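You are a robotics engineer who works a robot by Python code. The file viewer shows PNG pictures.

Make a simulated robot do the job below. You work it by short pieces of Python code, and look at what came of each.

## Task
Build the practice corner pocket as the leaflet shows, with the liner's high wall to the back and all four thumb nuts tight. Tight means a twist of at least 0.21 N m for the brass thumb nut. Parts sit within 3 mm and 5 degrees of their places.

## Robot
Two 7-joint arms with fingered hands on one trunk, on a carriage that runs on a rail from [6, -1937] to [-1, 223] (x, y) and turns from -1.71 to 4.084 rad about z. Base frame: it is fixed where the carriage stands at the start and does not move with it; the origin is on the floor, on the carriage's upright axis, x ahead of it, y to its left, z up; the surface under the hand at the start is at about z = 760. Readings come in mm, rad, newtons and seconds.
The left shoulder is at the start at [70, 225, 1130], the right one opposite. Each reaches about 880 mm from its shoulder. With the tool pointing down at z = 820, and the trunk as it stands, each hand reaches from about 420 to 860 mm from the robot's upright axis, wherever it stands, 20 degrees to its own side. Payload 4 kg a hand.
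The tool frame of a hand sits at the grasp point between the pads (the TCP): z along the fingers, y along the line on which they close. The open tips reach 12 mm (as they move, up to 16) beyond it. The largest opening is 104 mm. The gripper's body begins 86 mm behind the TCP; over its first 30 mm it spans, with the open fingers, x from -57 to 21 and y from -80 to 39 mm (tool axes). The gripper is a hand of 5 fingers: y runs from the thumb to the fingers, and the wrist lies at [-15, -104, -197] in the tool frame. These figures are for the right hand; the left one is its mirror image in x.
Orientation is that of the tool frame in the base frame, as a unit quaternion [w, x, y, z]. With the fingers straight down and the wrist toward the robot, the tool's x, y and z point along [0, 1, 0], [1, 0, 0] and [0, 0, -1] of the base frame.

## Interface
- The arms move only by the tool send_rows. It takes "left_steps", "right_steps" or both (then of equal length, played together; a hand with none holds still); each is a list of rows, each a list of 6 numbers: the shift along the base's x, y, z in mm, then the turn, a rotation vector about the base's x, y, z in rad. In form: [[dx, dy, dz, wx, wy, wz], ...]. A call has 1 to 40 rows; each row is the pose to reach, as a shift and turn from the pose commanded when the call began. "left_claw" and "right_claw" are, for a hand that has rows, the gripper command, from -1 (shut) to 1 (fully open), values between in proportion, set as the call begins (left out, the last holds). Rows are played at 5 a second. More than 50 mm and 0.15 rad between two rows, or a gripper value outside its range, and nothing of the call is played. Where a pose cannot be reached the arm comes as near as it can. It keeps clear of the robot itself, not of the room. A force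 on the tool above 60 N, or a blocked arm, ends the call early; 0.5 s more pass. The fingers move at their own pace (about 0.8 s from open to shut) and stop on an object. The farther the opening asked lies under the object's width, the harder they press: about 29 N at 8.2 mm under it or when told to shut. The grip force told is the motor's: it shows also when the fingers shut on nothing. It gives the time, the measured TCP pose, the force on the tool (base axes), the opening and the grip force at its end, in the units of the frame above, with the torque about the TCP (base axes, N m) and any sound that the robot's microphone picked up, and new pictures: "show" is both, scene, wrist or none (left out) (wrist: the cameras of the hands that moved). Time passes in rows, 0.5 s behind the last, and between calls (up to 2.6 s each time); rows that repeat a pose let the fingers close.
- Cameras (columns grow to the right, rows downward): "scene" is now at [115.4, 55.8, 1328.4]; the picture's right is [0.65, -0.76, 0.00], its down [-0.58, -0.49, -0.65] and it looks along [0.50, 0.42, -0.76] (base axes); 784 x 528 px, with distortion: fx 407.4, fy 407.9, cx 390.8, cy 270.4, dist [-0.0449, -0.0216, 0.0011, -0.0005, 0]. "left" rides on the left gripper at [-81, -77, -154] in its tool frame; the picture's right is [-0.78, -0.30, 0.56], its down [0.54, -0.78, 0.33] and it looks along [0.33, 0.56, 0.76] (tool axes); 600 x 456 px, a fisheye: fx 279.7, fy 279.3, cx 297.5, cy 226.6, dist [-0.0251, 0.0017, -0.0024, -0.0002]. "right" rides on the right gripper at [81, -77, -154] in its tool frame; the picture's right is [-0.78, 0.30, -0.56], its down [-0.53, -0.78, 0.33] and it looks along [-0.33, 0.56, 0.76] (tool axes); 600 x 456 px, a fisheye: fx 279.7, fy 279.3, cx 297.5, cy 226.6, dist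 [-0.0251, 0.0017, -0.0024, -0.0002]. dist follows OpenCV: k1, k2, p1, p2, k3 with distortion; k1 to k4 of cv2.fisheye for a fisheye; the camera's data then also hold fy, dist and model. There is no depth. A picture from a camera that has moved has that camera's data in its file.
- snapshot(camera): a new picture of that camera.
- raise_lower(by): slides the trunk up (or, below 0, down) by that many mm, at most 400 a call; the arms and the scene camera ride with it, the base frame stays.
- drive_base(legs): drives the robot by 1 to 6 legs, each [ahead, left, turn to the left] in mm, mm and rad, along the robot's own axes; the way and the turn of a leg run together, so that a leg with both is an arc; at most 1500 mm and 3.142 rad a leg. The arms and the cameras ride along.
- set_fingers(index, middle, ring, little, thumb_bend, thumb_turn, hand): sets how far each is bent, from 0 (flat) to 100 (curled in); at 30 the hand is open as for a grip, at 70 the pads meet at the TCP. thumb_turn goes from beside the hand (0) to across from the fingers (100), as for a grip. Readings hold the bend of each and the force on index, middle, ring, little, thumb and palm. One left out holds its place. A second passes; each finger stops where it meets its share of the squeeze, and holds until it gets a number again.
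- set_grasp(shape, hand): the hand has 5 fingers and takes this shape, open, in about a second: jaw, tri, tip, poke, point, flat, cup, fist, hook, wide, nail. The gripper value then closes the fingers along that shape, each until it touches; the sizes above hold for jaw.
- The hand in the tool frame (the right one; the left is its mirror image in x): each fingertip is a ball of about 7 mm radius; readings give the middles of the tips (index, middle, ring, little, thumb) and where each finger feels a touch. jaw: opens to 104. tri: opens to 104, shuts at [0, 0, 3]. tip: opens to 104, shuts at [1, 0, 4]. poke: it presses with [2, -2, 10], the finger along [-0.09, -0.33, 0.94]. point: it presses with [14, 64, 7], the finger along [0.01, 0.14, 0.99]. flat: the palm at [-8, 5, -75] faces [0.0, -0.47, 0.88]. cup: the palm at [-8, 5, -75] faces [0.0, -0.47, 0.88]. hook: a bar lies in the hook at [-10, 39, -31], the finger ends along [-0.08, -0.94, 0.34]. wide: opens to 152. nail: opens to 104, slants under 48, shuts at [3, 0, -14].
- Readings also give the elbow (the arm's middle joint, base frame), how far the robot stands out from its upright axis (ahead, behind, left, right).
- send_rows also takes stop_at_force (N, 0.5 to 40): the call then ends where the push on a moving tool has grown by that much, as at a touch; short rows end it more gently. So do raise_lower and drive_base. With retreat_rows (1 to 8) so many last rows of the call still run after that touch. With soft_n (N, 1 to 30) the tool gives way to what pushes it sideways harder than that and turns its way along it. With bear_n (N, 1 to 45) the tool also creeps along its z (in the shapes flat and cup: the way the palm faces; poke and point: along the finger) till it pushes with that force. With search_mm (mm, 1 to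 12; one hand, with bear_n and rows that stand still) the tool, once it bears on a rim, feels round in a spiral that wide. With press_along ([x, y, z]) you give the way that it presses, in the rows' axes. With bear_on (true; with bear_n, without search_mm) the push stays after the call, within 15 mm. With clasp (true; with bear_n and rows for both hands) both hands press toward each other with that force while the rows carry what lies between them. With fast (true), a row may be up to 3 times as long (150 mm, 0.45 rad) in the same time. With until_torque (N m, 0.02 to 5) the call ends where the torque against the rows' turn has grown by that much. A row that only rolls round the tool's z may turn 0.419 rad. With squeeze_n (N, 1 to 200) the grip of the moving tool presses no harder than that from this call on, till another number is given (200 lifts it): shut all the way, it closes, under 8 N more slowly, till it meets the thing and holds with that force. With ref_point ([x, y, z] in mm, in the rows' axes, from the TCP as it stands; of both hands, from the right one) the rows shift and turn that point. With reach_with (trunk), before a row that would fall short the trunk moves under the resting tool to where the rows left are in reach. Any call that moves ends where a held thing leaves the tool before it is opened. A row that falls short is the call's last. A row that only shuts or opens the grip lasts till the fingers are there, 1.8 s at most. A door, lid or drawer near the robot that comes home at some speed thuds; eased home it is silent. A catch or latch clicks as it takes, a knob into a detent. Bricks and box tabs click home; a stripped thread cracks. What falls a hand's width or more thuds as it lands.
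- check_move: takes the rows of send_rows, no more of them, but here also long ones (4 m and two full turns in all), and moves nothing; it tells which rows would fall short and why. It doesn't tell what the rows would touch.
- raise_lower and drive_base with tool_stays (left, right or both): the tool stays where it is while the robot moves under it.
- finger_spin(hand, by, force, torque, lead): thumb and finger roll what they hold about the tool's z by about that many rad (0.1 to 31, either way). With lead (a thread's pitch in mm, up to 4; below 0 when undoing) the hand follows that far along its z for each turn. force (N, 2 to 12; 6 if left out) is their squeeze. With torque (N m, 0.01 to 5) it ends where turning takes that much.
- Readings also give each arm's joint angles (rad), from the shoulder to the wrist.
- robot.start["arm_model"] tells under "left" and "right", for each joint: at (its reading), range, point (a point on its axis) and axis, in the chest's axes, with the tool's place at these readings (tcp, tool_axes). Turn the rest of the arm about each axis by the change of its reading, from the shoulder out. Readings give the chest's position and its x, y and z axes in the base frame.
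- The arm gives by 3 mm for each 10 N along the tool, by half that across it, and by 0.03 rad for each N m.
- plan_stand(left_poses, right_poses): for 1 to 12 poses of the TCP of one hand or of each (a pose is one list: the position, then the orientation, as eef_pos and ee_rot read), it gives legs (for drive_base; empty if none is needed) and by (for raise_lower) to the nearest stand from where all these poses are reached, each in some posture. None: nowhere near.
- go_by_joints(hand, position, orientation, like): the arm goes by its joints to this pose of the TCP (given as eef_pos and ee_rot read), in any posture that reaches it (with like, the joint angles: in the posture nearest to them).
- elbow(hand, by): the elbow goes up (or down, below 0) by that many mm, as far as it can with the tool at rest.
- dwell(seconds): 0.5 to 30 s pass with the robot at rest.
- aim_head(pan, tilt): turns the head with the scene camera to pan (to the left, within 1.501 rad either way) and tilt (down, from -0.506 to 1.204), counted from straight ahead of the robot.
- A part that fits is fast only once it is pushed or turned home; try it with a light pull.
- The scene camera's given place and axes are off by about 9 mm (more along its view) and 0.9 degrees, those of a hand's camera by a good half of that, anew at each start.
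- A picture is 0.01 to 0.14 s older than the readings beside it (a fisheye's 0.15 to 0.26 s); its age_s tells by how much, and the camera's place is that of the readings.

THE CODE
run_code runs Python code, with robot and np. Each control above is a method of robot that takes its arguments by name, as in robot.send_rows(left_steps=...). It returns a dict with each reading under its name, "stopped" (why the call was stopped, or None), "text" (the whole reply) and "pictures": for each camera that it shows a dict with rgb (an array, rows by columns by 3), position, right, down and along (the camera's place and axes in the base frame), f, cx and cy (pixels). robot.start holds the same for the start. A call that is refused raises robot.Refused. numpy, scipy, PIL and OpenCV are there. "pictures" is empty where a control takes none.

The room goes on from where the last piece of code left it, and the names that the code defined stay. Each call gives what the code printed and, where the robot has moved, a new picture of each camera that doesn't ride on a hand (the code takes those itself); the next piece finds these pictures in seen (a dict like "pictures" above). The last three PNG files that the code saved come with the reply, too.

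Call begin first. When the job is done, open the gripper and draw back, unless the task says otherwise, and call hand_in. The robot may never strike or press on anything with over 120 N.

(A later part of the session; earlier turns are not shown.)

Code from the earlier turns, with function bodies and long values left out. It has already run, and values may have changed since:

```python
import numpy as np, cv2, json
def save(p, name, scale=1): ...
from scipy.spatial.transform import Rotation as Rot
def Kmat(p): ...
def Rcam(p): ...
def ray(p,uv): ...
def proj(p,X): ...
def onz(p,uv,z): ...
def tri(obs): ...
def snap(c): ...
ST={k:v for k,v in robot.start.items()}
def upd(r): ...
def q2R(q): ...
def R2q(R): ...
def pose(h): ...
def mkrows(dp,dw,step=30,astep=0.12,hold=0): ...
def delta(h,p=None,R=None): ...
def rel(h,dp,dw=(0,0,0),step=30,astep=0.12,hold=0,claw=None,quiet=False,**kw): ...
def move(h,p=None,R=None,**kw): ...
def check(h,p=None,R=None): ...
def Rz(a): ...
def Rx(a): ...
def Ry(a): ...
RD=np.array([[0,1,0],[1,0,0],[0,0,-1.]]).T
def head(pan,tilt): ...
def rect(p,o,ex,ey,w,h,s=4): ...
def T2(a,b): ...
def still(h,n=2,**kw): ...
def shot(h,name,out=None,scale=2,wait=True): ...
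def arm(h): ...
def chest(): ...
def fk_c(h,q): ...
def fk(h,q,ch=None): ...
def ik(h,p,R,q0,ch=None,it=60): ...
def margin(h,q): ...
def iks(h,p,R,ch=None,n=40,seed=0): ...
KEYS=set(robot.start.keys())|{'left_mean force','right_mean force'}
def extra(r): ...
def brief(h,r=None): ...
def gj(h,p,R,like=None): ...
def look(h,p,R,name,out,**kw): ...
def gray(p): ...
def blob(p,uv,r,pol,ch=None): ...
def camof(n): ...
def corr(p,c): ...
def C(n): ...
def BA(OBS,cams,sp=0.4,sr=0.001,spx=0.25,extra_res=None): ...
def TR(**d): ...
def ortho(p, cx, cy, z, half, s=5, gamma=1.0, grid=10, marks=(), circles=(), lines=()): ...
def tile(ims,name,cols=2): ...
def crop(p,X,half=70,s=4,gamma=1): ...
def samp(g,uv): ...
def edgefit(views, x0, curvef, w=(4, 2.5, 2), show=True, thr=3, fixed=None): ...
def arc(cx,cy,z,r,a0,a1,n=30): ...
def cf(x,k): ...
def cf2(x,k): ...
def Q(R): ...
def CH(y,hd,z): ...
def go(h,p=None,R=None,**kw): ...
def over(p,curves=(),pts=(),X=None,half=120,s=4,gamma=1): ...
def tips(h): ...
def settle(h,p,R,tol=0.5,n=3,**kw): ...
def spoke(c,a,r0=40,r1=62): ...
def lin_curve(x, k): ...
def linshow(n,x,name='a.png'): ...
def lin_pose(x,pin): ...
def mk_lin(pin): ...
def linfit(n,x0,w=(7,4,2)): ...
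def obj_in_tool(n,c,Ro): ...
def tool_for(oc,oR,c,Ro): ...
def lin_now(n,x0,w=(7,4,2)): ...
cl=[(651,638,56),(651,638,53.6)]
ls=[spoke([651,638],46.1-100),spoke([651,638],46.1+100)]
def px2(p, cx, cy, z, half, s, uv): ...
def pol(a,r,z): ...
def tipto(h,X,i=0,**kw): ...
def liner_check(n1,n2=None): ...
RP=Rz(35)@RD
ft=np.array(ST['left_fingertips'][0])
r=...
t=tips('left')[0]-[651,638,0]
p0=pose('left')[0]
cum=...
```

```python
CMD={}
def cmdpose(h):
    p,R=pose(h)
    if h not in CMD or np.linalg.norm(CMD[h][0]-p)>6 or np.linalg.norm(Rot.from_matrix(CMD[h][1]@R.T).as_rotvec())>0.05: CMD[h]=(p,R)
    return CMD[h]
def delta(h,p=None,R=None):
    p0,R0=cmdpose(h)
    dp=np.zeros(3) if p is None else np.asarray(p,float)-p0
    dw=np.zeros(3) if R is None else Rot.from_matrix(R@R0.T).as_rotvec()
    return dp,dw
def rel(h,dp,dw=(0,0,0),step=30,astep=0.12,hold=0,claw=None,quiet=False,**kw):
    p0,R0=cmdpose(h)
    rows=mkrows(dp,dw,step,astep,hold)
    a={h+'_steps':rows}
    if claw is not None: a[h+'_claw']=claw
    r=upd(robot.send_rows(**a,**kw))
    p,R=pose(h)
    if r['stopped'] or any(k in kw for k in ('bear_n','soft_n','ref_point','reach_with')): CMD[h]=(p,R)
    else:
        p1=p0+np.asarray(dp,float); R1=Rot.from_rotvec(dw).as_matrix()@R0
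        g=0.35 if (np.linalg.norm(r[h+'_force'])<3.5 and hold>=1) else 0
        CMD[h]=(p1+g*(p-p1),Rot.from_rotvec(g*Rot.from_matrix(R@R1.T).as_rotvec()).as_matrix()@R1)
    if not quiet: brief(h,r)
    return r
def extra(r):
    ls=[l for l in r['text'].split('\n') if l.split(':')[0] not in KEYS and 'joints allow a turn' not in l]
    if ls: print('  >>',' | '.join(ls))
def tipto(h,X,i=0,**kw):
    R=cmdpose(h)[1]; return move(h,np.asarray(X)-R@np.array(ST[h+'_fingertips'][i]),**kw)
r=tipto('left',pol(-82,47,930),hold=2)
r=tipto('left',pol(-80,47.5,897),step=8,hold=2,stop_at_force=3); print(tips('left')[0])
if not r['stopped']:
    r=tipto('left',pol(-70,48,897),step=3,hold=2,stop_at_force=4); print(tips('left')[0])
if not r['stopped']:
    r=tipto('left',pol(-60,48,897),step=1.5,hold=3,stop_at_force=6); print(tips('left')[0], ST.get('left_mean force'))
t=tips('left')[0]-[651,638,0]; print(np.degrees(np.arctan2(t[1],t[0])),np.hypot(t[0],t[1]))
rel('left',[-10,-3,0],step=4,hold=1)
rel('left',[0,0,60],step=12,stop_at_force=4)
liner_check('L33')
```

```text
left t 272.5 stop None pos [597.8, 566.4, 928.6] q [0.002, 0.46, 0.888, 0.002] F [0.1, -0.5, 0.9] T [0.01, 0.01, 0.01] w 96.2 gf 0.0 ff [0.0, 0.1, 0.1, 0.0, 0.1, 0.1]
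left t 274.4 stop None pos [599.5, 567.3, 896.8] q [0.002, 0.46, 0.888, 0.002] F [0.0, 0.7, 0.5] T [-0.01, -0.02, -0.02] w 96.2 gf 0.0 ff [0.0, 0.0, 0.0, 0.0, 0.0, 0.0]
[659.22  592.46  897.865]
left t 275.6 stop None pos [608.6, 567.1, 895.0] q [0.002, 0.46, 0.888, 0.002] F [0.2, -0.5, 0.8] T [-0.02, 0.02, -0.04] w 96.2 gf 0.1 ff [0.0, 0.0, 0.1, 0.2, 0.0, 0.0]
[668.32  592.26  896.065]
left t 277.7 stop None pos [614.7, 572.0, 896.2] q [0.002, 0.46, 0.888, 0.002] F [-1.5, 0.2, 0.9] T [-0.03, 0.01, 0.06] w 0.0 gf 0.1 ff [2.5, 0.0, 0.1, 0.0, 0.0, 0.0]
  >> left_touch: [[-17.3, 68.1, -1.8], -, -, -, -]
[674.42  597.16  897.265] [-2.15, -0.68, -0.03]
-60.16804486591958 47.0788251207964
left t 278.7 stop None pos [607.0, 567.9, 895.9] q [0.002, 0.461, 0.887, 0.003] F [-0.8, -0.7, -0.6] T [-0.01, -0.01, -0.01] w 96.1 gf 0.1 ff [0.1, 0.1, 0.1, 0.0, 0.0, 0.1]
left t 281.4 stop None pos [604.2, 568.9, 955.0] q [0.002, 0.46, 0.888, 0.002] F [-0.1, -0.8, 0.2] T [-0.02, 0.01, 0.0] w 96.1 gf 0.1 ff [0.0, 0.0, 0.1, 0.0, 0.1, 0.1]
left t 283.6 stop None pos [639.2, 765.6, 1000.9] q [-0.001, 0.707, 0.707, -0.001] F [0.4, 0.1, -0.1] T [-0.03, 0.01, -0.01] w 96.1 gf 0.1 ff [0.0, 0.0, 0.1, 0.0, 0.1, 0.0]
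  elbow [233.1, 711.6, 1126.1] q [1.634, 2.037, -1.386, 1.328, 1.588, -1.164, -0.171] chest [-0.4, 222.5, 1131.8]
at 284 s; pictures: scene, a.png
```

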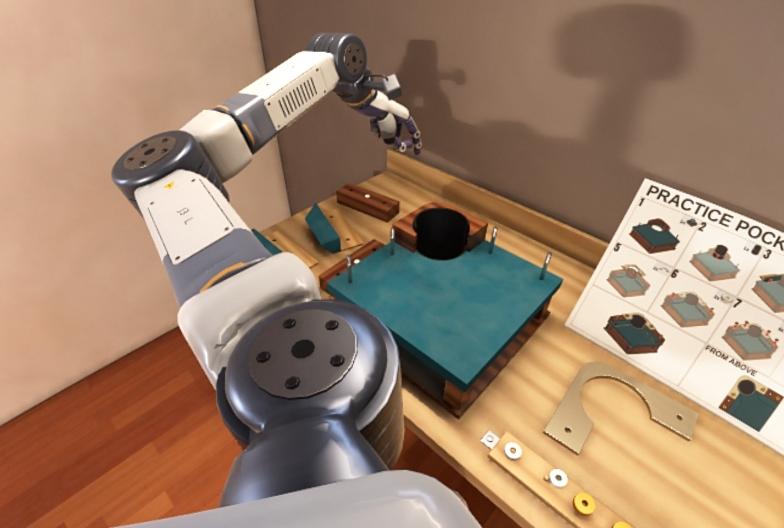

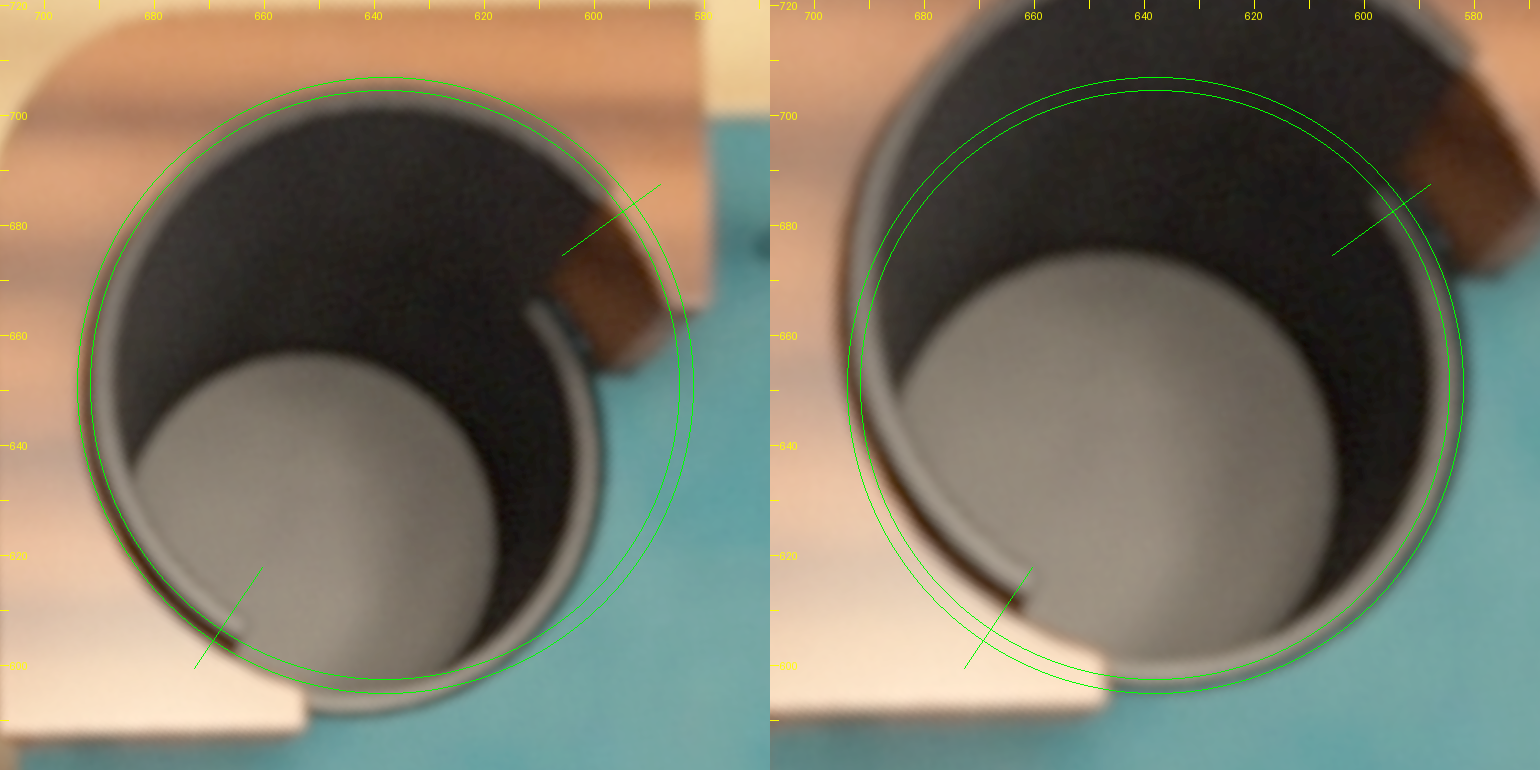

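```python
RP=Rz(55)@RD; ft=np.array(ST['left_fingertips'][0])
go('left',pol(180,46,945)-RP@ft,RP,hold=2); print(tips('left')[0])
r=tipto('left',pol(178,47,897),step=8,hold=2,stop_at_force=3); print(tips('left')[0])
def ang(): t=tips('left')[0]-[651,638,0]; print('a',np.degrees(np.arctan2(t[1],t[0])),'r',np.hypot(t[0],t[1]))
ims=[]
for a in [166,160]:
    if not r['stopped']:
        r=tipto('left',pol(a,47.5,897),step=2,hold=3,stop_at_force=5); ang(); print(ST.get('left_mean force'))
        shot('left','L34'); ims+=[ortho(C('L34'),651,638,z,70,5.5,0.6,circles=cl,lines=ls) for z in (907,856)]
tile(ims,'a.png')
```

```text
left t 286.4 stop None pos [558.1, 594.7, 944.9] q [0.0, 0.299, 0.954, 0.001] F [-0.6, -0.4, 0.0] T [-0.06, 0.03, -0.02] w 96.1 gf 0.1 ff [0.1, 0.0, 0.1, 0.1, 0.0, 0.0]
  elbow [229.5, 711.1, 1145.0] q [1.52, 2.039, -1.515, 2.189, 0.951, -1.628, 1.656] chest [0.2, 220.4, 1135.1]
[604.372 639.018 944.712]
left t 288.9 stop None pos [557.0, 595.8, 896.8] q [0.0, 0.301, 0.954, 0.001] F [-0.1, 0.4, -0.2] T [-0.01, 0.02, -0.02] w 96.1 gf 0.1 ff [0.0, 0.0, 0.1, 0.0, 0.1, 0.1]
[603.441 639.941 896.612]
left t 290.7 stop None pos [558.0, 605.9, 898.1] q [0.001, 0.301, 0.954, 0.0] F [0.5, -0.4, -0.6] T [0.02, 0.02, 0.02] w 96.1 gf 0.1 ff [0.0, 0.0, 0.1, 0.1, 0.1, 0.0]
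a 165.50092452685658 r 48.089987767327464
[0.02, 0.23, 0.07]
left t 292.7 stop None pos [562.3, 609.5, 896.2] q [0.001, 0.301, 0.954, 0.0] F [-0.3, -0.6, -0.2] T [0.0, 0.0, 0.0] w 96.1 gf 0.0 ff [0.0, 0.1, 0.0, 0.0, 0.0, 0.0]
a 159.69026581896145 r 45.05976927057585
[0.05, 0.23, 0.41]
at 293 s; pictures: scene, a.png
```

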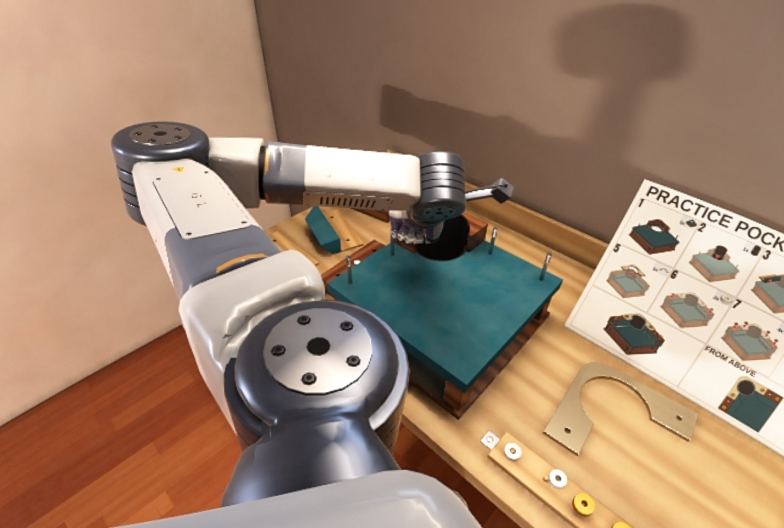

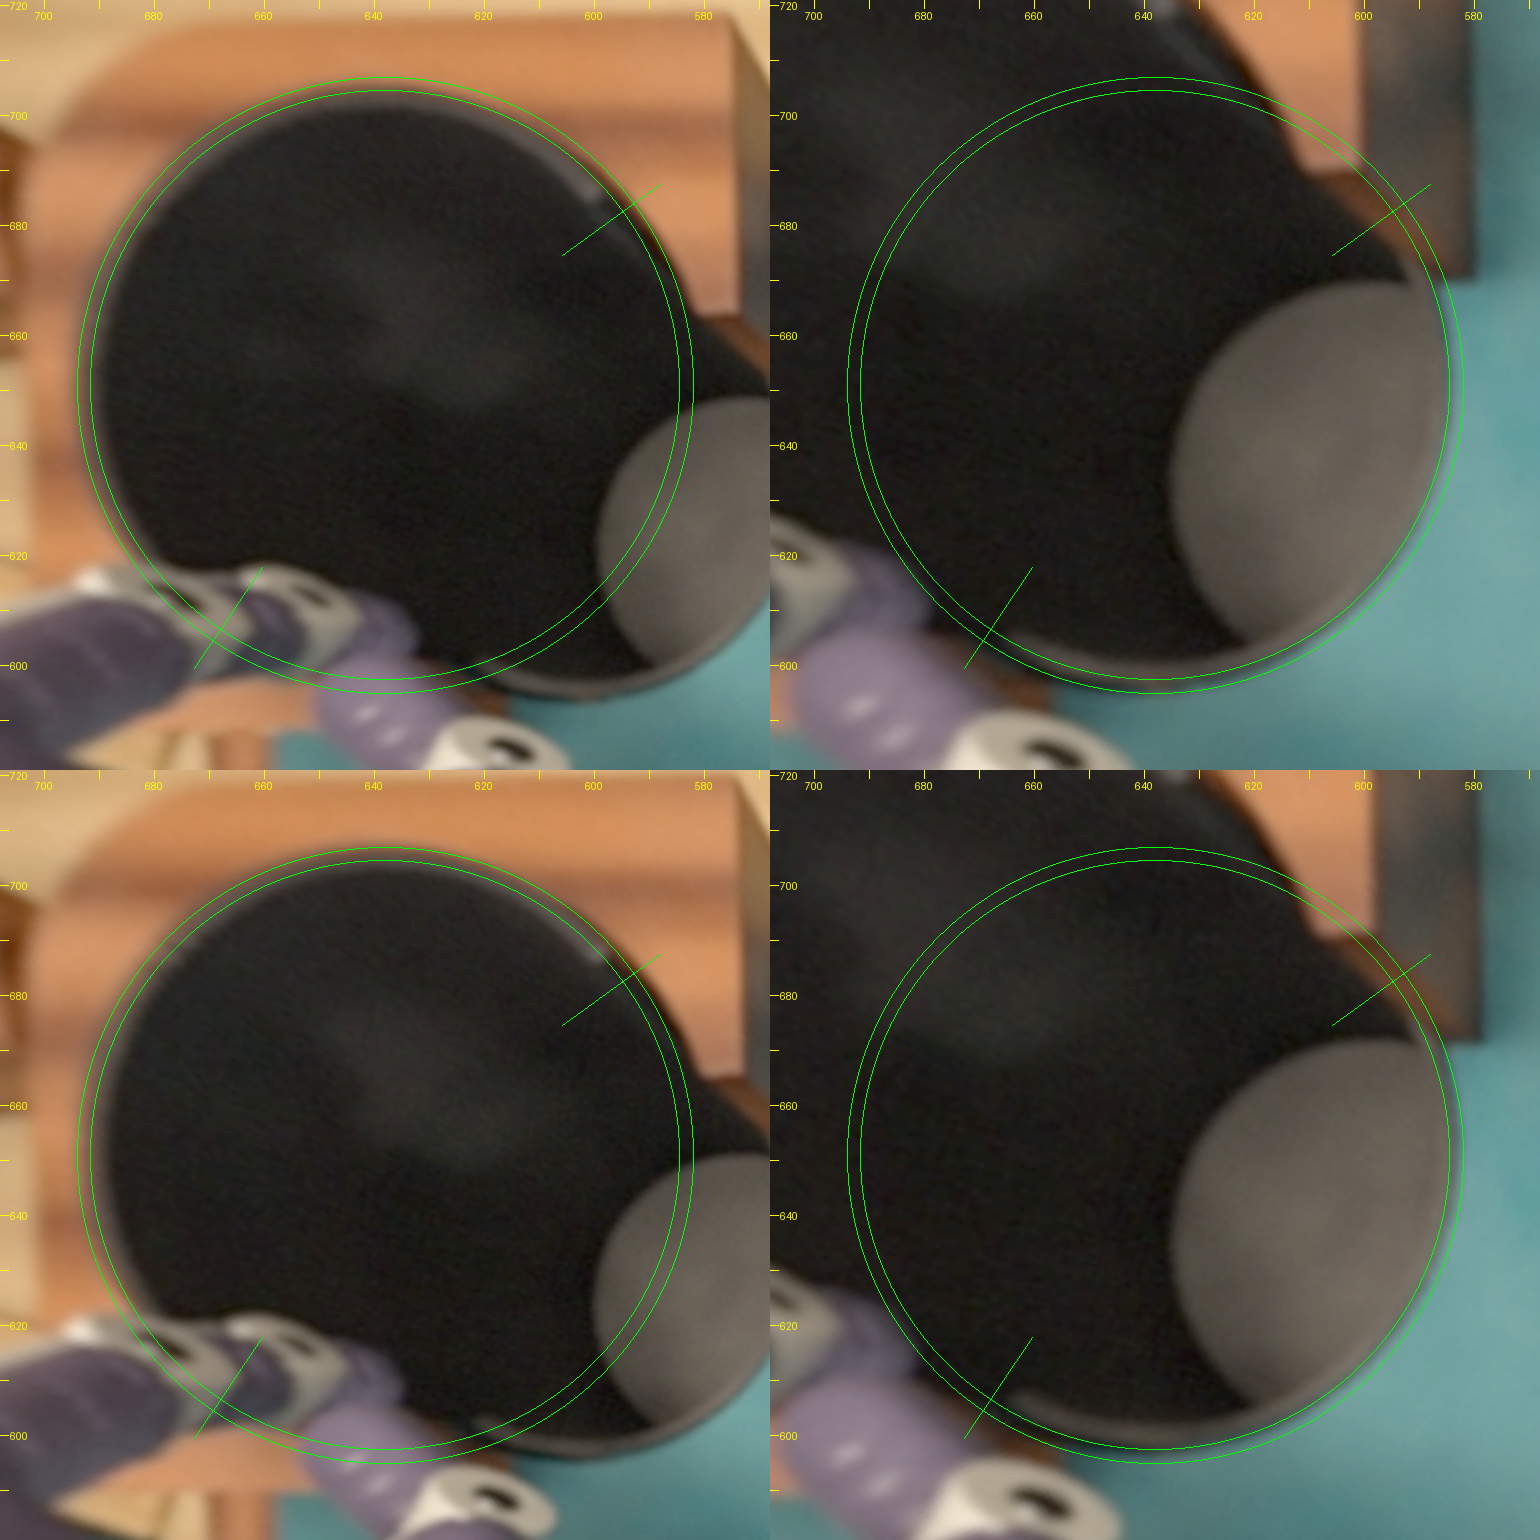

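```python
r=rel('left',[-1.3,2.4,0],step=1,hold=3,stop_at_force=5); ang(); print(ST.get('left_mean force'))
shot('left','L34'); ims=[ortho(C('L34'),651,638,z,70,5.5,0.6,circles=cl,lines=ls) for z in (907,856)]
r=rel('left',[0.8,1.8,0],step=1,hold=3,stop_at_force=5); ang(); print(ST.get('left_mean force'))
shot('left','L34'); ims+=[ortho(C('L34'),651,638,z,70,5.5,0.6,circles=cl,lines=ls) for z in (907,856)]
tile(ims,'a.png')
```

```text
left t 295.1 stop None pos [559.4, 612.5, 896.3] q [0.001, 0.301, 0.954, 0.0] F [-0.7, -0.8, -0.2] T [0.0, 0.02, -0.02] w 96.1 gf 0.0 ff [0.2, 0.0, 0.1, 0.1, 0.0, 0.1]
a 157.27267253117483 r 47.67467525172859
[-0.05, -0.55, 0.02]
left t 296.8 stop None pos [559.8, 614.2, 896.2] q [0.0, 0.301, 0.954, 0.0] F [0.9, -1.7, -0.2] T [-0.05, -0.01, -0.09] w 96.1 gf 0.1 ff [1.5, 0.1, 0.0, 0.0, 0.0, 0.0]
  >> left_touch: [[-9.1, 67.0, -1.1], -, -, -, -]
a 157.65061026642059 r 47.996776916932745
[-0.25, -1.58, 0.03]
at 297 s; pictures: scene, a.png
```

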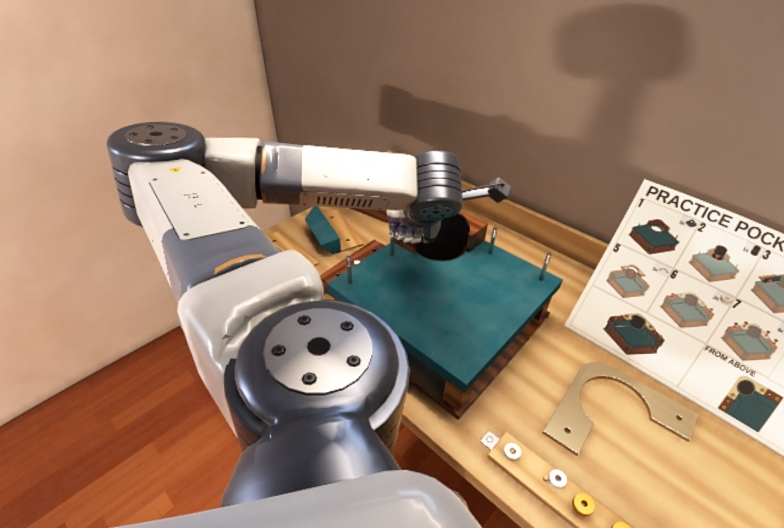

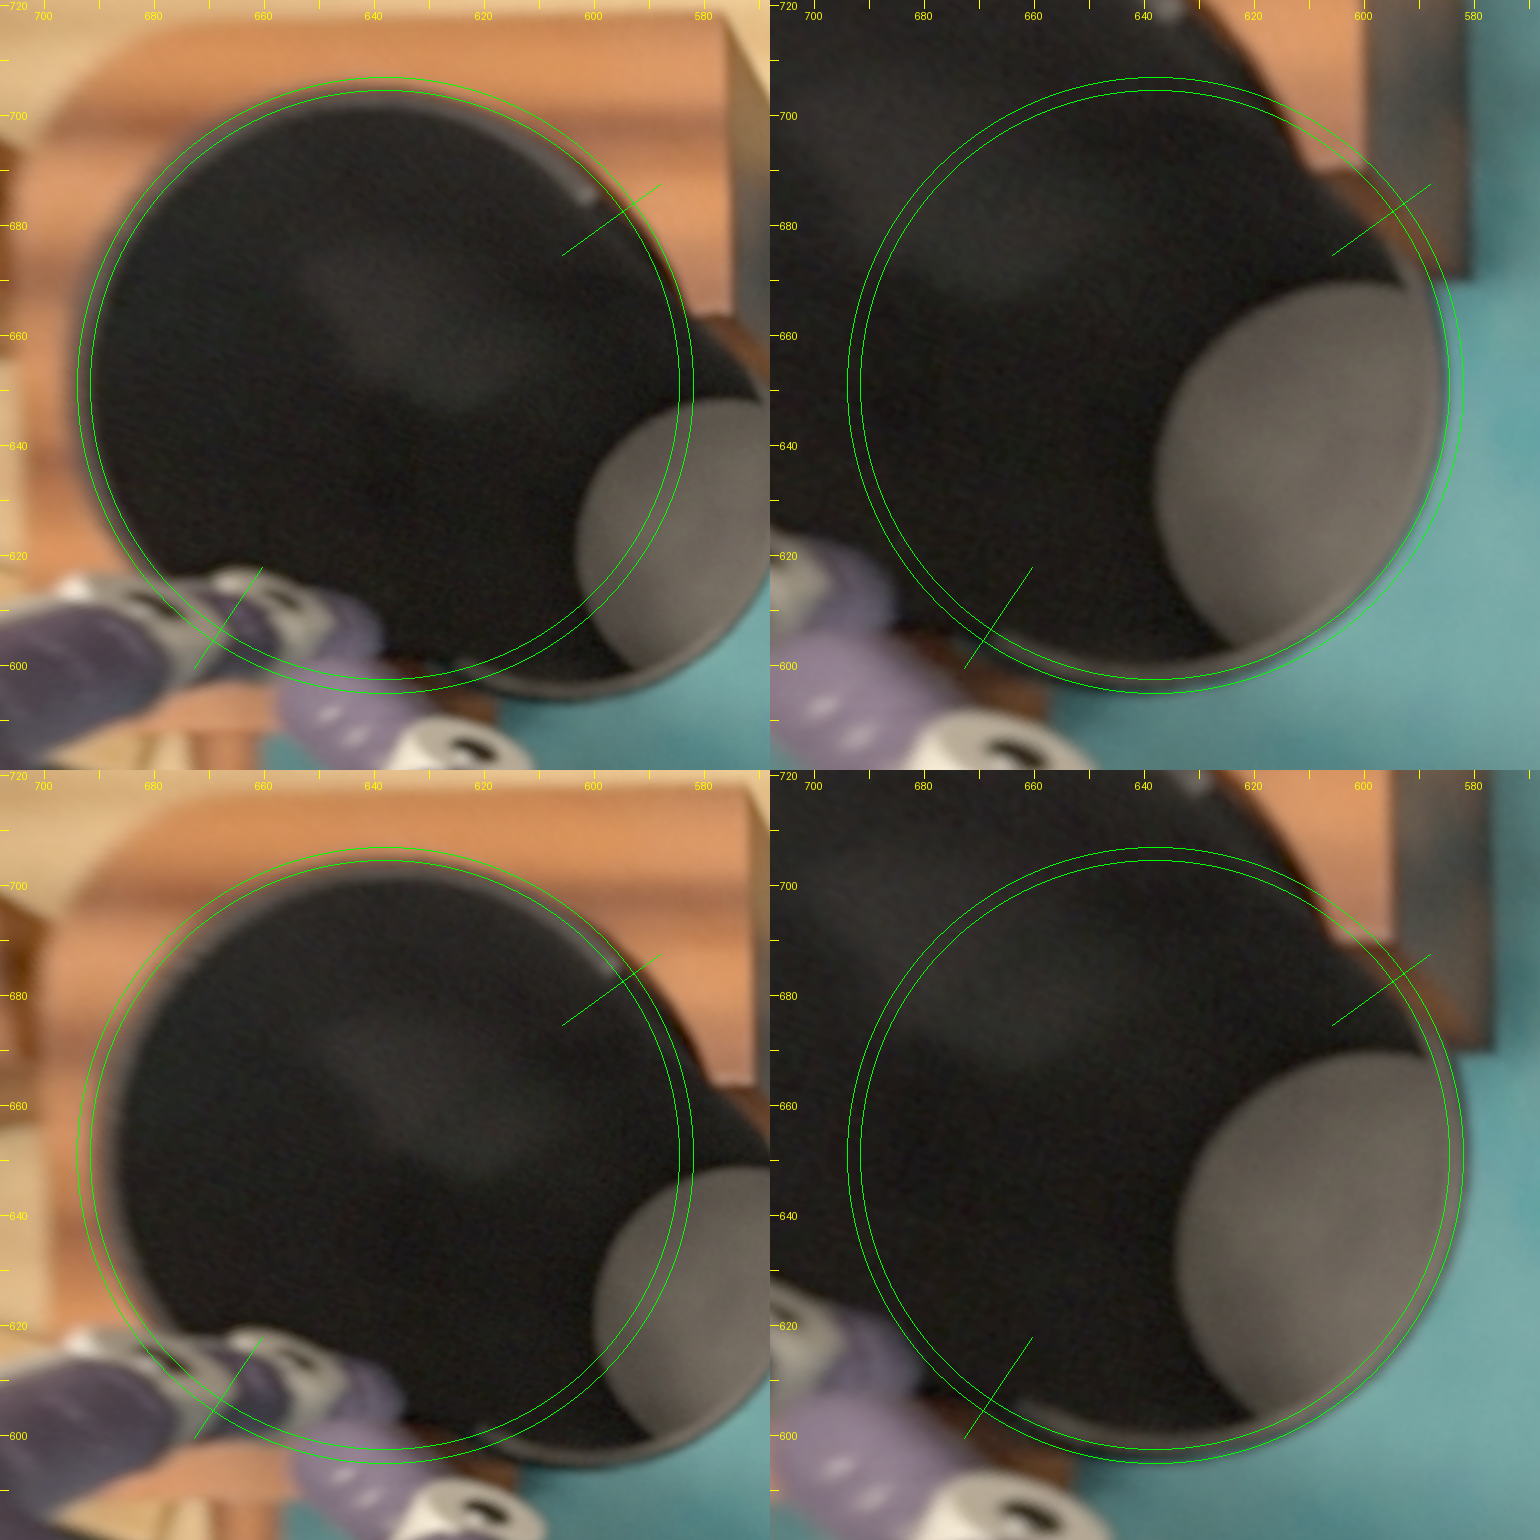

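```python
r=rel('left',[1.6,2.7,0],step=1,hold=3,stop_at_force=5); ang(); print(ST.get('left_mean force'))
rel('left',[-3,-9,0],step=4,hold=1)
rel('left',[0,0,60],step=12,stop_at_force=4)
liner_check('L35')
```

```text
left t 299.0 stop None pos [562.0, 615.9, 897.7] q [0.0, 0.301, 0.954, 0.0] F [0.5, -2.6, -0.5] T [0.02, -0.04, -0.05] w 0.0 gf 0.1 ff [1.8, 0.0, 0.0, 0.0, 0.0, 0.0]
  >> left_touch: [[-9.0, 68.3, -0.2], -, -, -, -]
a 151.5016210757065 r 47.307813736047635
[-0.24, -2.03, 0.44]
left t 299.9 stop None pos [557.8, 608.6, 896.7] q [0.0, 0.301, 0.954, 0.0] F [0.3, -0.5, -0.7] T [0.02, 0.05, -0.03] w 0.0 gf 0.1 ff [0.0, 0.1, 0.1, 0.0, 0.0, 0.1]
left t 302.7 stop None pos [558.3, 606.8, 957.7] q [0.0, 0.301, 0.954, 0.0] F [-0.1, 0.8, -0.5] T [-0.01, 0.0, 0.01] w 0.0 gf 0.0 ff [0.0, 0.0, 0.0, 0.0, 0.1, 0.1]
left t 304.9 stop None pos [642.6, 765.6, 1000.7] q [-0.001, 0.708, 0.706, -0.002] F [-0.6, -0.4, -0.2] T [0.03, 0.0, -0.01] w 0.0 gf 0.1 ff [0.0, 0.0, 0.0, 0.1, 0.1, 0.0]
  elbow [234.5, 711.0, 1131.5] q [1.614, 2.03, -1.384, 1.318, 1.604, -1.152, -0.176] chest [-0.3, 221.2, 1132.2]
at 306 s; pictures: scene, a.png
```

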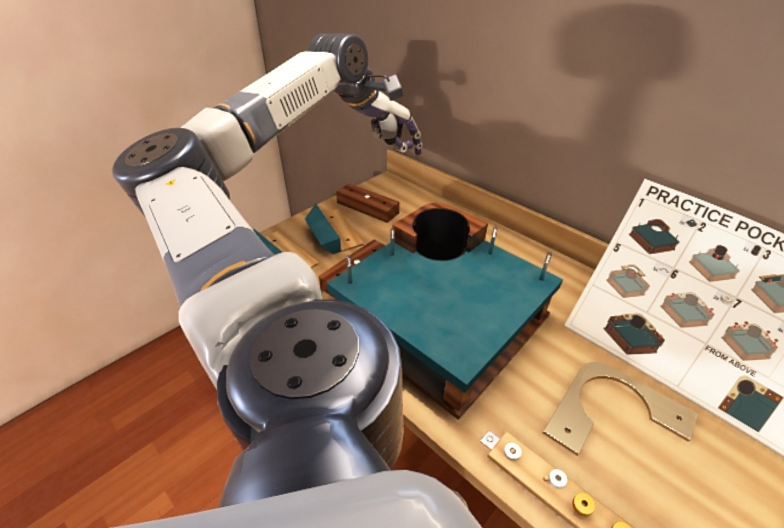

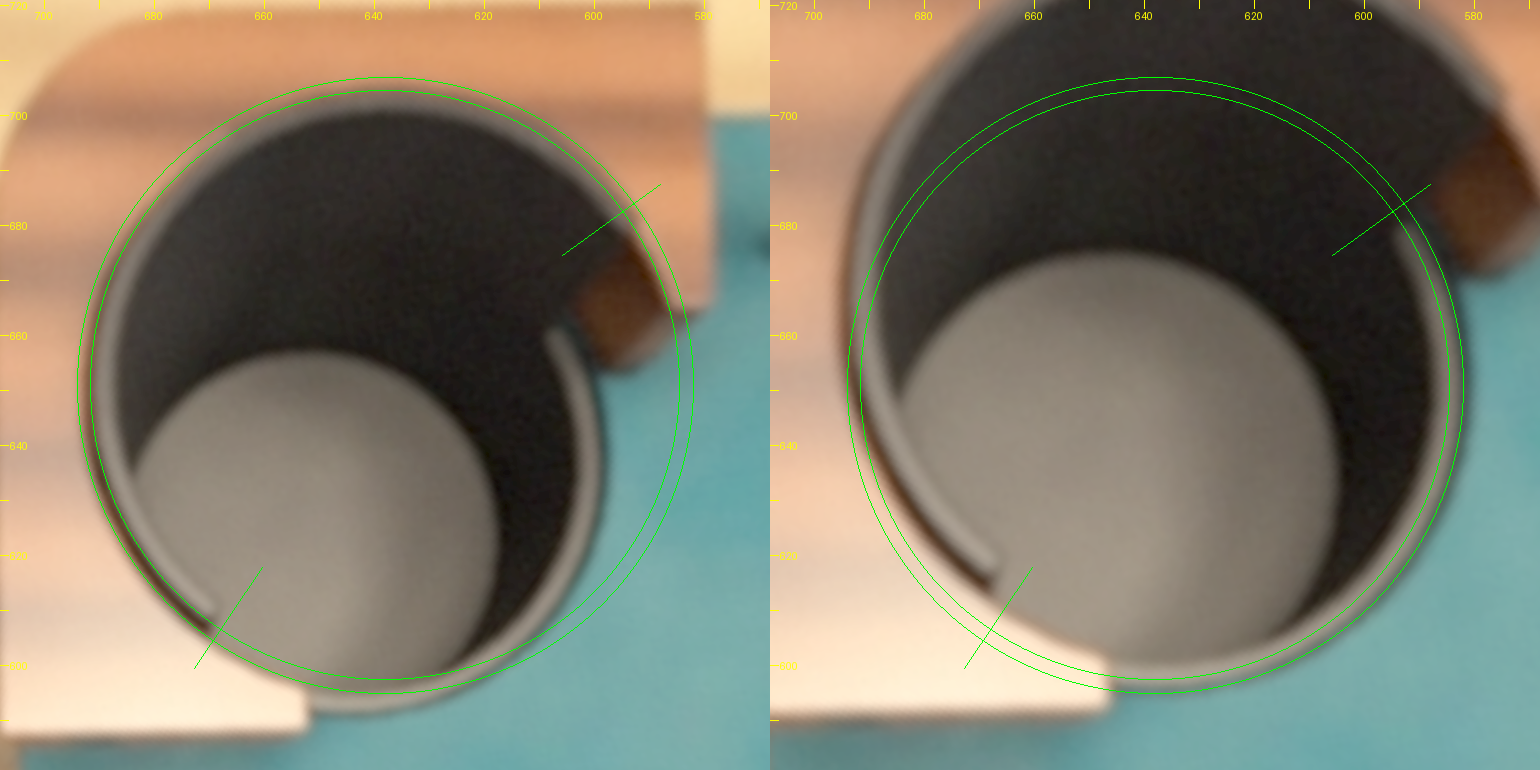

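```python
RP=Rz(35)@RD; ft=np.array(ST['left_fingertips'][0]); print(ft)
def nudge(aend):
    go('left',pol(-84,47,945)-RP@ft,RP,hold=2)
    r=tipto('left',pol(-82,47,930),hold=2,quiet=True)
    r=tipto('left',pol(-80,47.5,897),step=8,hold=2,stop_at_force=3,quiet=True); ang()
    if not r['stopped']:
        r=tipto('left',pol(-70,48,897),step=3,hold=2,stop_at_force=4,quiet=True); ang()
    if not r['stopped']:
        r=tipto('left',pol(aend,48,897),step=1.2,hold=3,stop_at_force=6); ang(); print(ST.get('left_mean force'))
    rel('left',[-10,-3,0],step=4,hold=1,quiet=True)
    rel('left',[0,0,60],step=12,stop_at_force=4,quiet=True)
nudge(-63.7); liner_check('L36')
```

```text
[-13.3  62.4  -0.3]
left t 308.0 stop None pos [596.7, 566.5, 943.9] q [-0.001, 0.462, 0.887, -0.002] F [0.1, 0.7, 1.1] T [-0.01, 0.02, 0.0] w 0.0 gf 0.0 ff [0.0, 0.0, 0.0, 0.0, 0.0, 0.0]
  elbow [243.0, 709.2, 1146.3] q [1.501, 1.998, -1.497, 2.129, 0.976, -1.403, 1.361] chest [0.1, 221.3, 1132.1]
a -78.82430715197468 r 46.20609987890132
a -70.53586330361354 r 48.18359587884045
left t 313.6 stop None pos [612.7, 569.3, 896.7] q [0.002, 0.462, 0.887, -0.002] F [-3.0, -0.1, -0.1] T [0.03, -0.02, 0.07] w 95.8 gf 0.2 ff [3.3, 0.1, 0.0, 0.0, 0.0, 0.0]
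  >> left_touch: [[-16.6, 65.8, -2.4], -, -, -, -]
a -66.58414999748055 r 48.73372153235349
[-2.55, -0.15, 1.15]
left t 319.8 stop None pos [641.5, 764.5, 998.6] q [-0.001, 0.706, 0.708, 0.001] F [-0.4, -0.4, -0.7] T [-0.01, 0.01, -0.05] w 95.8 gf 0.0 ff [0.1, 0.0, 0.1, 0.0, 0.0, 0.0]
  elbow [228.6, 712.2, 1129.0] q [1.616, 2.037, -1.391, 1.33, 1.595, -1.141, -0.166] chest [-0.6, 221.5, 1133.6]
at 320 s; pictures: scene, a.png
```

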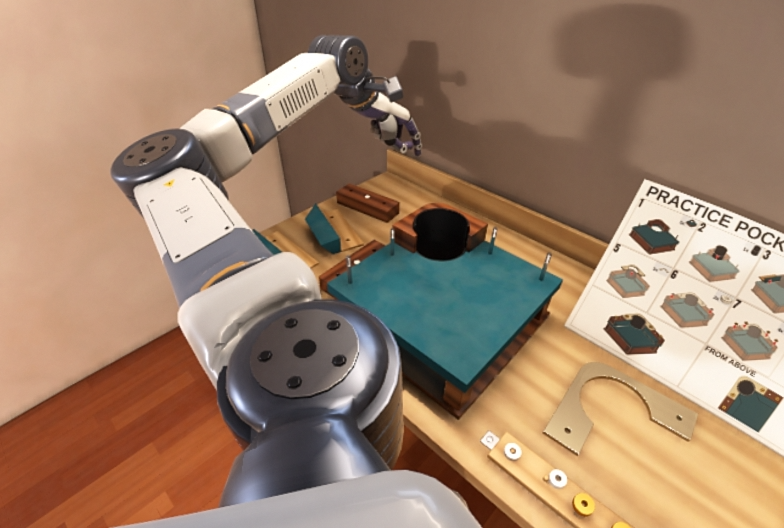

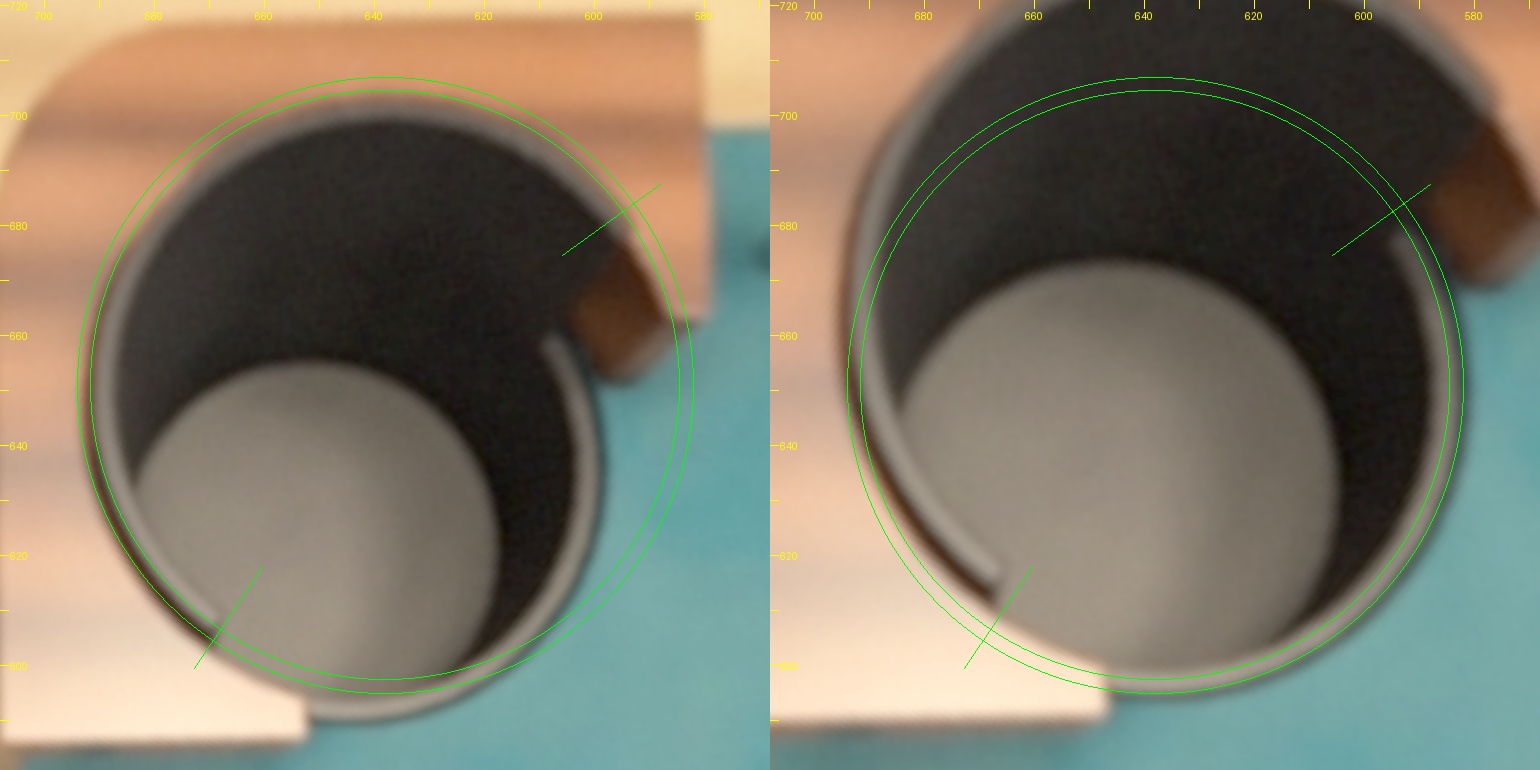

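```python
def nudge(aend,rr=47.3):
    go('left',pol(-84,47,945)-RP@ft,RP,hold=2)
    r=tipto('left',pol(-82,47,930),hold=2,quiet=True)
    r=tipto('left',pol(-80,47.3,897),step=8,hold=2,stop_at_force=3,quiet=True); ang()
    if not r['stopped']:
        r=tipto('left',pol(-70,rr,897),step=3,hold=2,stop_at_force=4,quiet=True); ang()
    if not r['stopped']:
        r=tipto('left',pol(aend,rr,897),step=1.2,hold=3,stop_at_force=6); ang(); print(ST.get('left_mean force'))
    rel('left',[-10,-3,0],step=4,hold=1,quiet=True)
    rel('left',[0,0,60],step=12,stop_at_force=4,quiet=True)
nudge(-62.3,47.0); liner_check('L36')
```

```text
left t 322.6 stop None pos [596.2, 566.4, 946.6] q [-0.002, 0.46, 0.888, 0.001] F [0.5, 0.0, -0.6] T [-0.01, 0.01, 0.03] w 95.8 gf 0.0 ff [0.0, 0.0, 0.0, 0.0, 0.1, 0.0]
  elbow [248.3, 707.4, 1144.2] q [1.477, 1.993, -1.466, 2.135, 0.981, -1.421, 1.367] chest [-0.2, 221.6, 1129.4]
a -78.42569846528006 r 47.72273146789725
a -72.21400906774666 r 45.4229484917218
left t 328.6 stop None pos [614.9, 571.4, 897.3] q [-0.002, 0.461, 0.888, 0.0] F [-2.9, -1.2, 0.0] T [0.02, 0.01, 0.01] w 95.8 gf 0.0 ff [3.1, 0.1, 0.1, 0.1, 0.0, 0.0]
  >> left_touch: [[-17.0, 67.5, -1.9], -, -, -, -]
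a -61.44192435249574 r 47.60954332810581
[-3.15, -0.33, 0.66]
left t 334.9 stop None pos [638.7, 765.9, 1000.4] q [0.001, 0.708, 0.707, 0.001] F [-0.4, -0.3, -0.1] T [-0.02, 0.0, 0.02] w 96.3 gf 0.1 ff [0.0, 0.1, 0.1, 0.1, 0.1, 0.0]
  elbow [228.8, 711.0, 1134.0] q [1.634, 2.042, -1.401, 1.337, 1.593, -1.145, -0.171] chest [-1.4, 221.4, 1137.1]
at 336 s; pictures: scene, a.png
```

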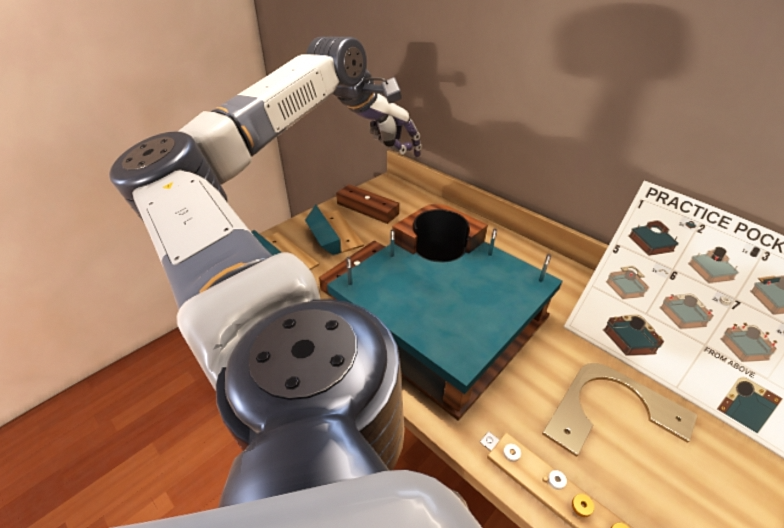

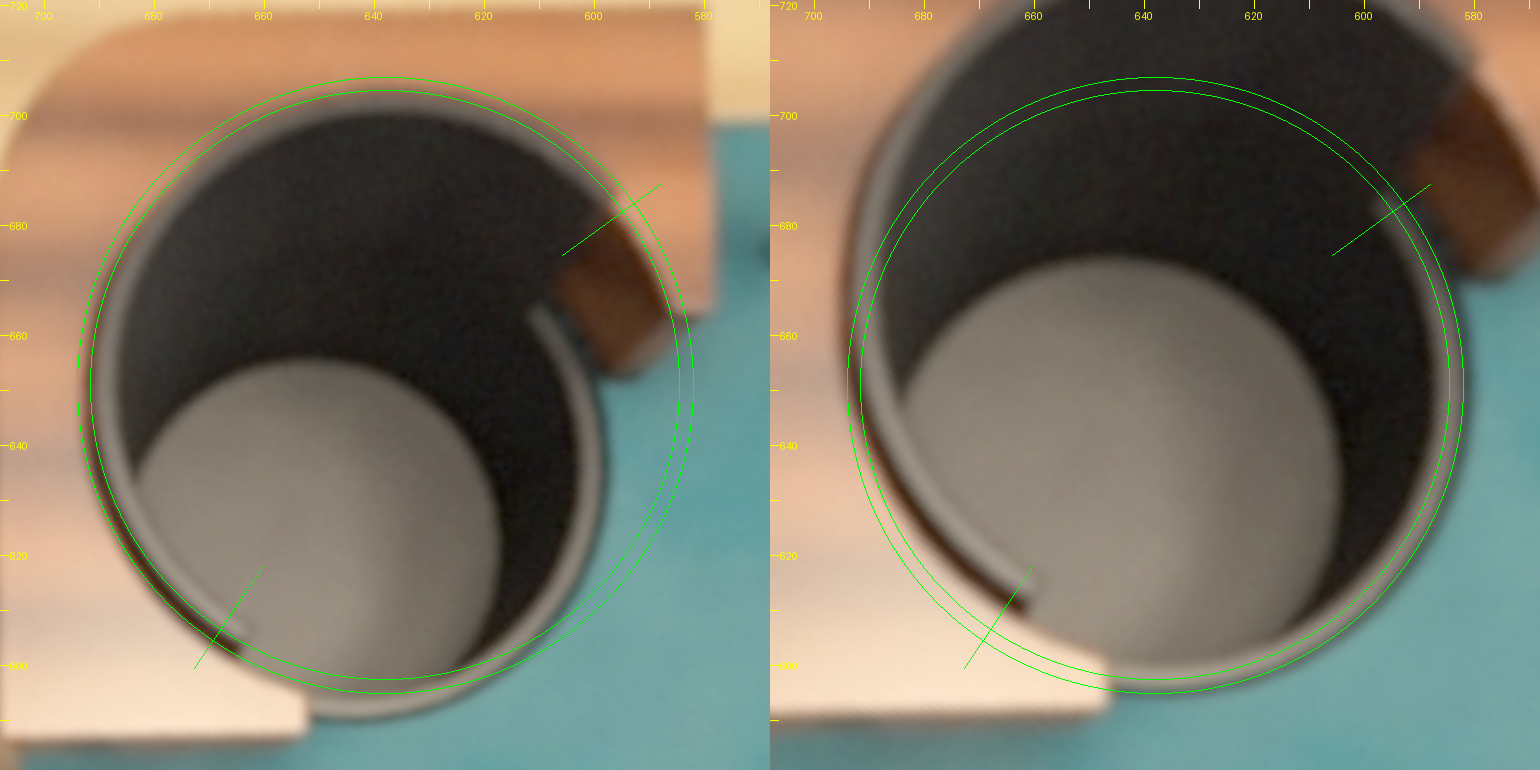

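```python
RP=Rz(55)@RD; ft=np.array(ST['left_fingertips'][0])
go('left',pol(180,46,945)-RP@ft,RP,hold=2)
r=tipto('left',pol(178,47,897),step=8,hold=2,stop_at_force=3,quiet=True); ang()
r=tipto('left',pol(165,47.8,897),step=2,hold=3,stop_at_force=4,quiet=True); ang()
def farend():
    shot('left','L34'); return ortho(C('L34'),678,592,907,24,8,0.6,grid=0)
ims=[farend()]; ref=np.asarray(ims[0]).astype(np.float32)
def shift(im,ref,box):
    x0,y0,x1,y1=box; t=ref[y0:y1,x0:x1]; m=cv2.matchTemplate(np.asarray(im).astype(np.float32),t,cv2.TM_CCOEFF_NORMED)
    _,v,_,l=cv2.minMaxLoc(m); return np.array([l[0]-x0,l[1]-y0])/8,v
ims[0].save('a.png')
```

```text
left t 337.9 stop None pos [560.3, 595.0, 943.3] q [0.001, 0.304, 0.953, 0.0] F [-0.2, 0.5, -0.6] T [-0.04, 0.01, 0.0] w 96.3 gf 0.1 ff [0.1, 0.1, 0.1, 0.1, 0.0, 0.1]
  elbow [231.3, 710.8, 1152.4] q [1.471, 2.039, -1.497, 2.182, 0.956, -1.592, 1.665] chest [-1.8, 221.3, 1138.0]
a 178.22253330055156 r 47.17914935803391
a 162.64370697467828 r 48.14874920838149
at 343 s; pictures: scene, a.png
```

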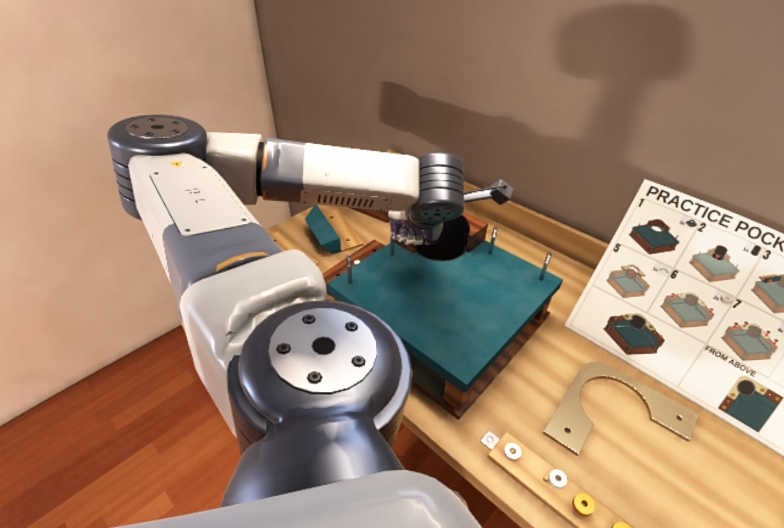

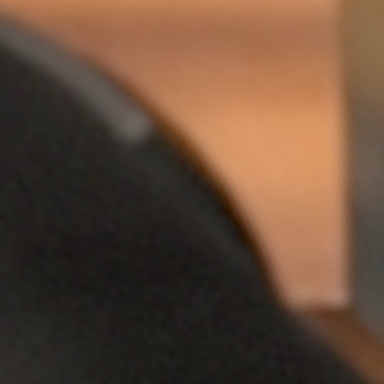

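```python
def gmap(im):
    a=np.asarray(im).astype(np.float32); return np.clip(a[...,2]-1.5*np.clip(a[...,0]-a[...,2]-8,0,255),45,255)
gref=gmap(ims[0])
for i in range(14):
    a=np.radians(160 if i<4 else 155); t=tips('left')[0]-[651,638,0]; rad=np.array([np.cos(a),np.sin(a),0]); 
    d=np.array([np.sin(a),-np.cos(a),0])*0.9+rad*np.clip(47.8-np.hypot(t[0],t[1]),-1,1)*0.25
    r=rel('left',d,hold=2,quiet=True,stop_at_force=5)
    im=farend(); ims.append(im)
    s1,v1=shift(gmap(im),gref,(85,85,165,165)); s2,v2=shift(im,ref,(255,255,375,340))
    mv=(s1-s2)@np.array([0.61,0.79]); print(i,s1,s2,round(v1,2),round(v2,2),'moved',round(mv,2),ST['left_mean force'],ST['left_finger forces'][0]); 
    if mv>2.6 or r['stopped']: break
tile(ims,'b.png',4)
rel('left',[-3,-9,0],step=4,hold=1,quiet=True)
rel('left',[0,0,60],step=12,stop_at_force=4,quiet=True)
liner_check('L37')
```

```text
0 [-1.    -0.625] [-0.875 -0.5  ] 0.99 1.0 moved -0.18 [-0.46, -0.05, -0.1] 0.0
1 [-0.875 -0.5  ] [-0.875 -0.5  ] 0.98 1.0 moved 0.0 [-0.13, -0.09, 0.15] 0.0
2 [ 0.5  -0.25] [ 0.5   -0.125] 0.97 0.99 moved -0.1 [-0.06, 0.18, -0.18] 0.0
3 [0. 0.] [-0.25  -0.375] 0.98 0.99 moved 0.45 [-0.31, -0.31, -0.09] 0.0
4 [0.125 0.875] [-0.25   0.375] 0.98 0.99 moved 0.62 [0.26, -0.75, 0.46] 0.2
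5 [-1.875  0.625] [-1.625  0.125] 0.99 0.99 moved 0.24 [-0.14, -1.17, -0.02] 0.8
6 [-1.875  1.375] [-1.75  1.  ] 0.98 1.0 moved 0.22 [0.27, -2.39, 0.6] 2.3
7 [-1.625  1.5  ] [-1.625  1.   ] 0.98 0.99 moved 0.4 [0.4, -3.4, 0.2] 3.5
8 [ 0.    -0.625] [-0.125 -1.125] 0.98 0.99 moved 0.47 [0.76, -3.77, -0.03] 3.8
9 [0.25 0.75] [-0.5 -0.5] 0.98 0.99 moved 1.44 [2.7, -2.54, 0.35] 3.6
10 [0.125 0.875] [-0.625 -0.25 ] 0.98 0.99 moved 1.35 [1.44, -3.11, 0.87] 3.5
11 [5.875 8.   ] [-0.125  0.25 ] 0.93 0.99 moved 9.78 [0.01, -2.57, -0.06] 2.9
left t 367.8 stop None pos [640.6, 766.3, 1000.5] q [0.0, 0.705, 0.709, 0.0] F [-0.2, 0.2, 0.7] T [0.02, 0.02, 0.01] w 96.0 gf 0.0 ff [0.0, 0.0, 0.0, 0.1, 0.0, 0.0]
  elbow [228.5, 711.3, 1136.1] q [1.564, 2.044, -1.363, 1.33, 1.627, -1.129, -0.168] chest [-0.4, 221.6, 1131.8]
at 368 s; pictures: scene, b.png, a.png
```

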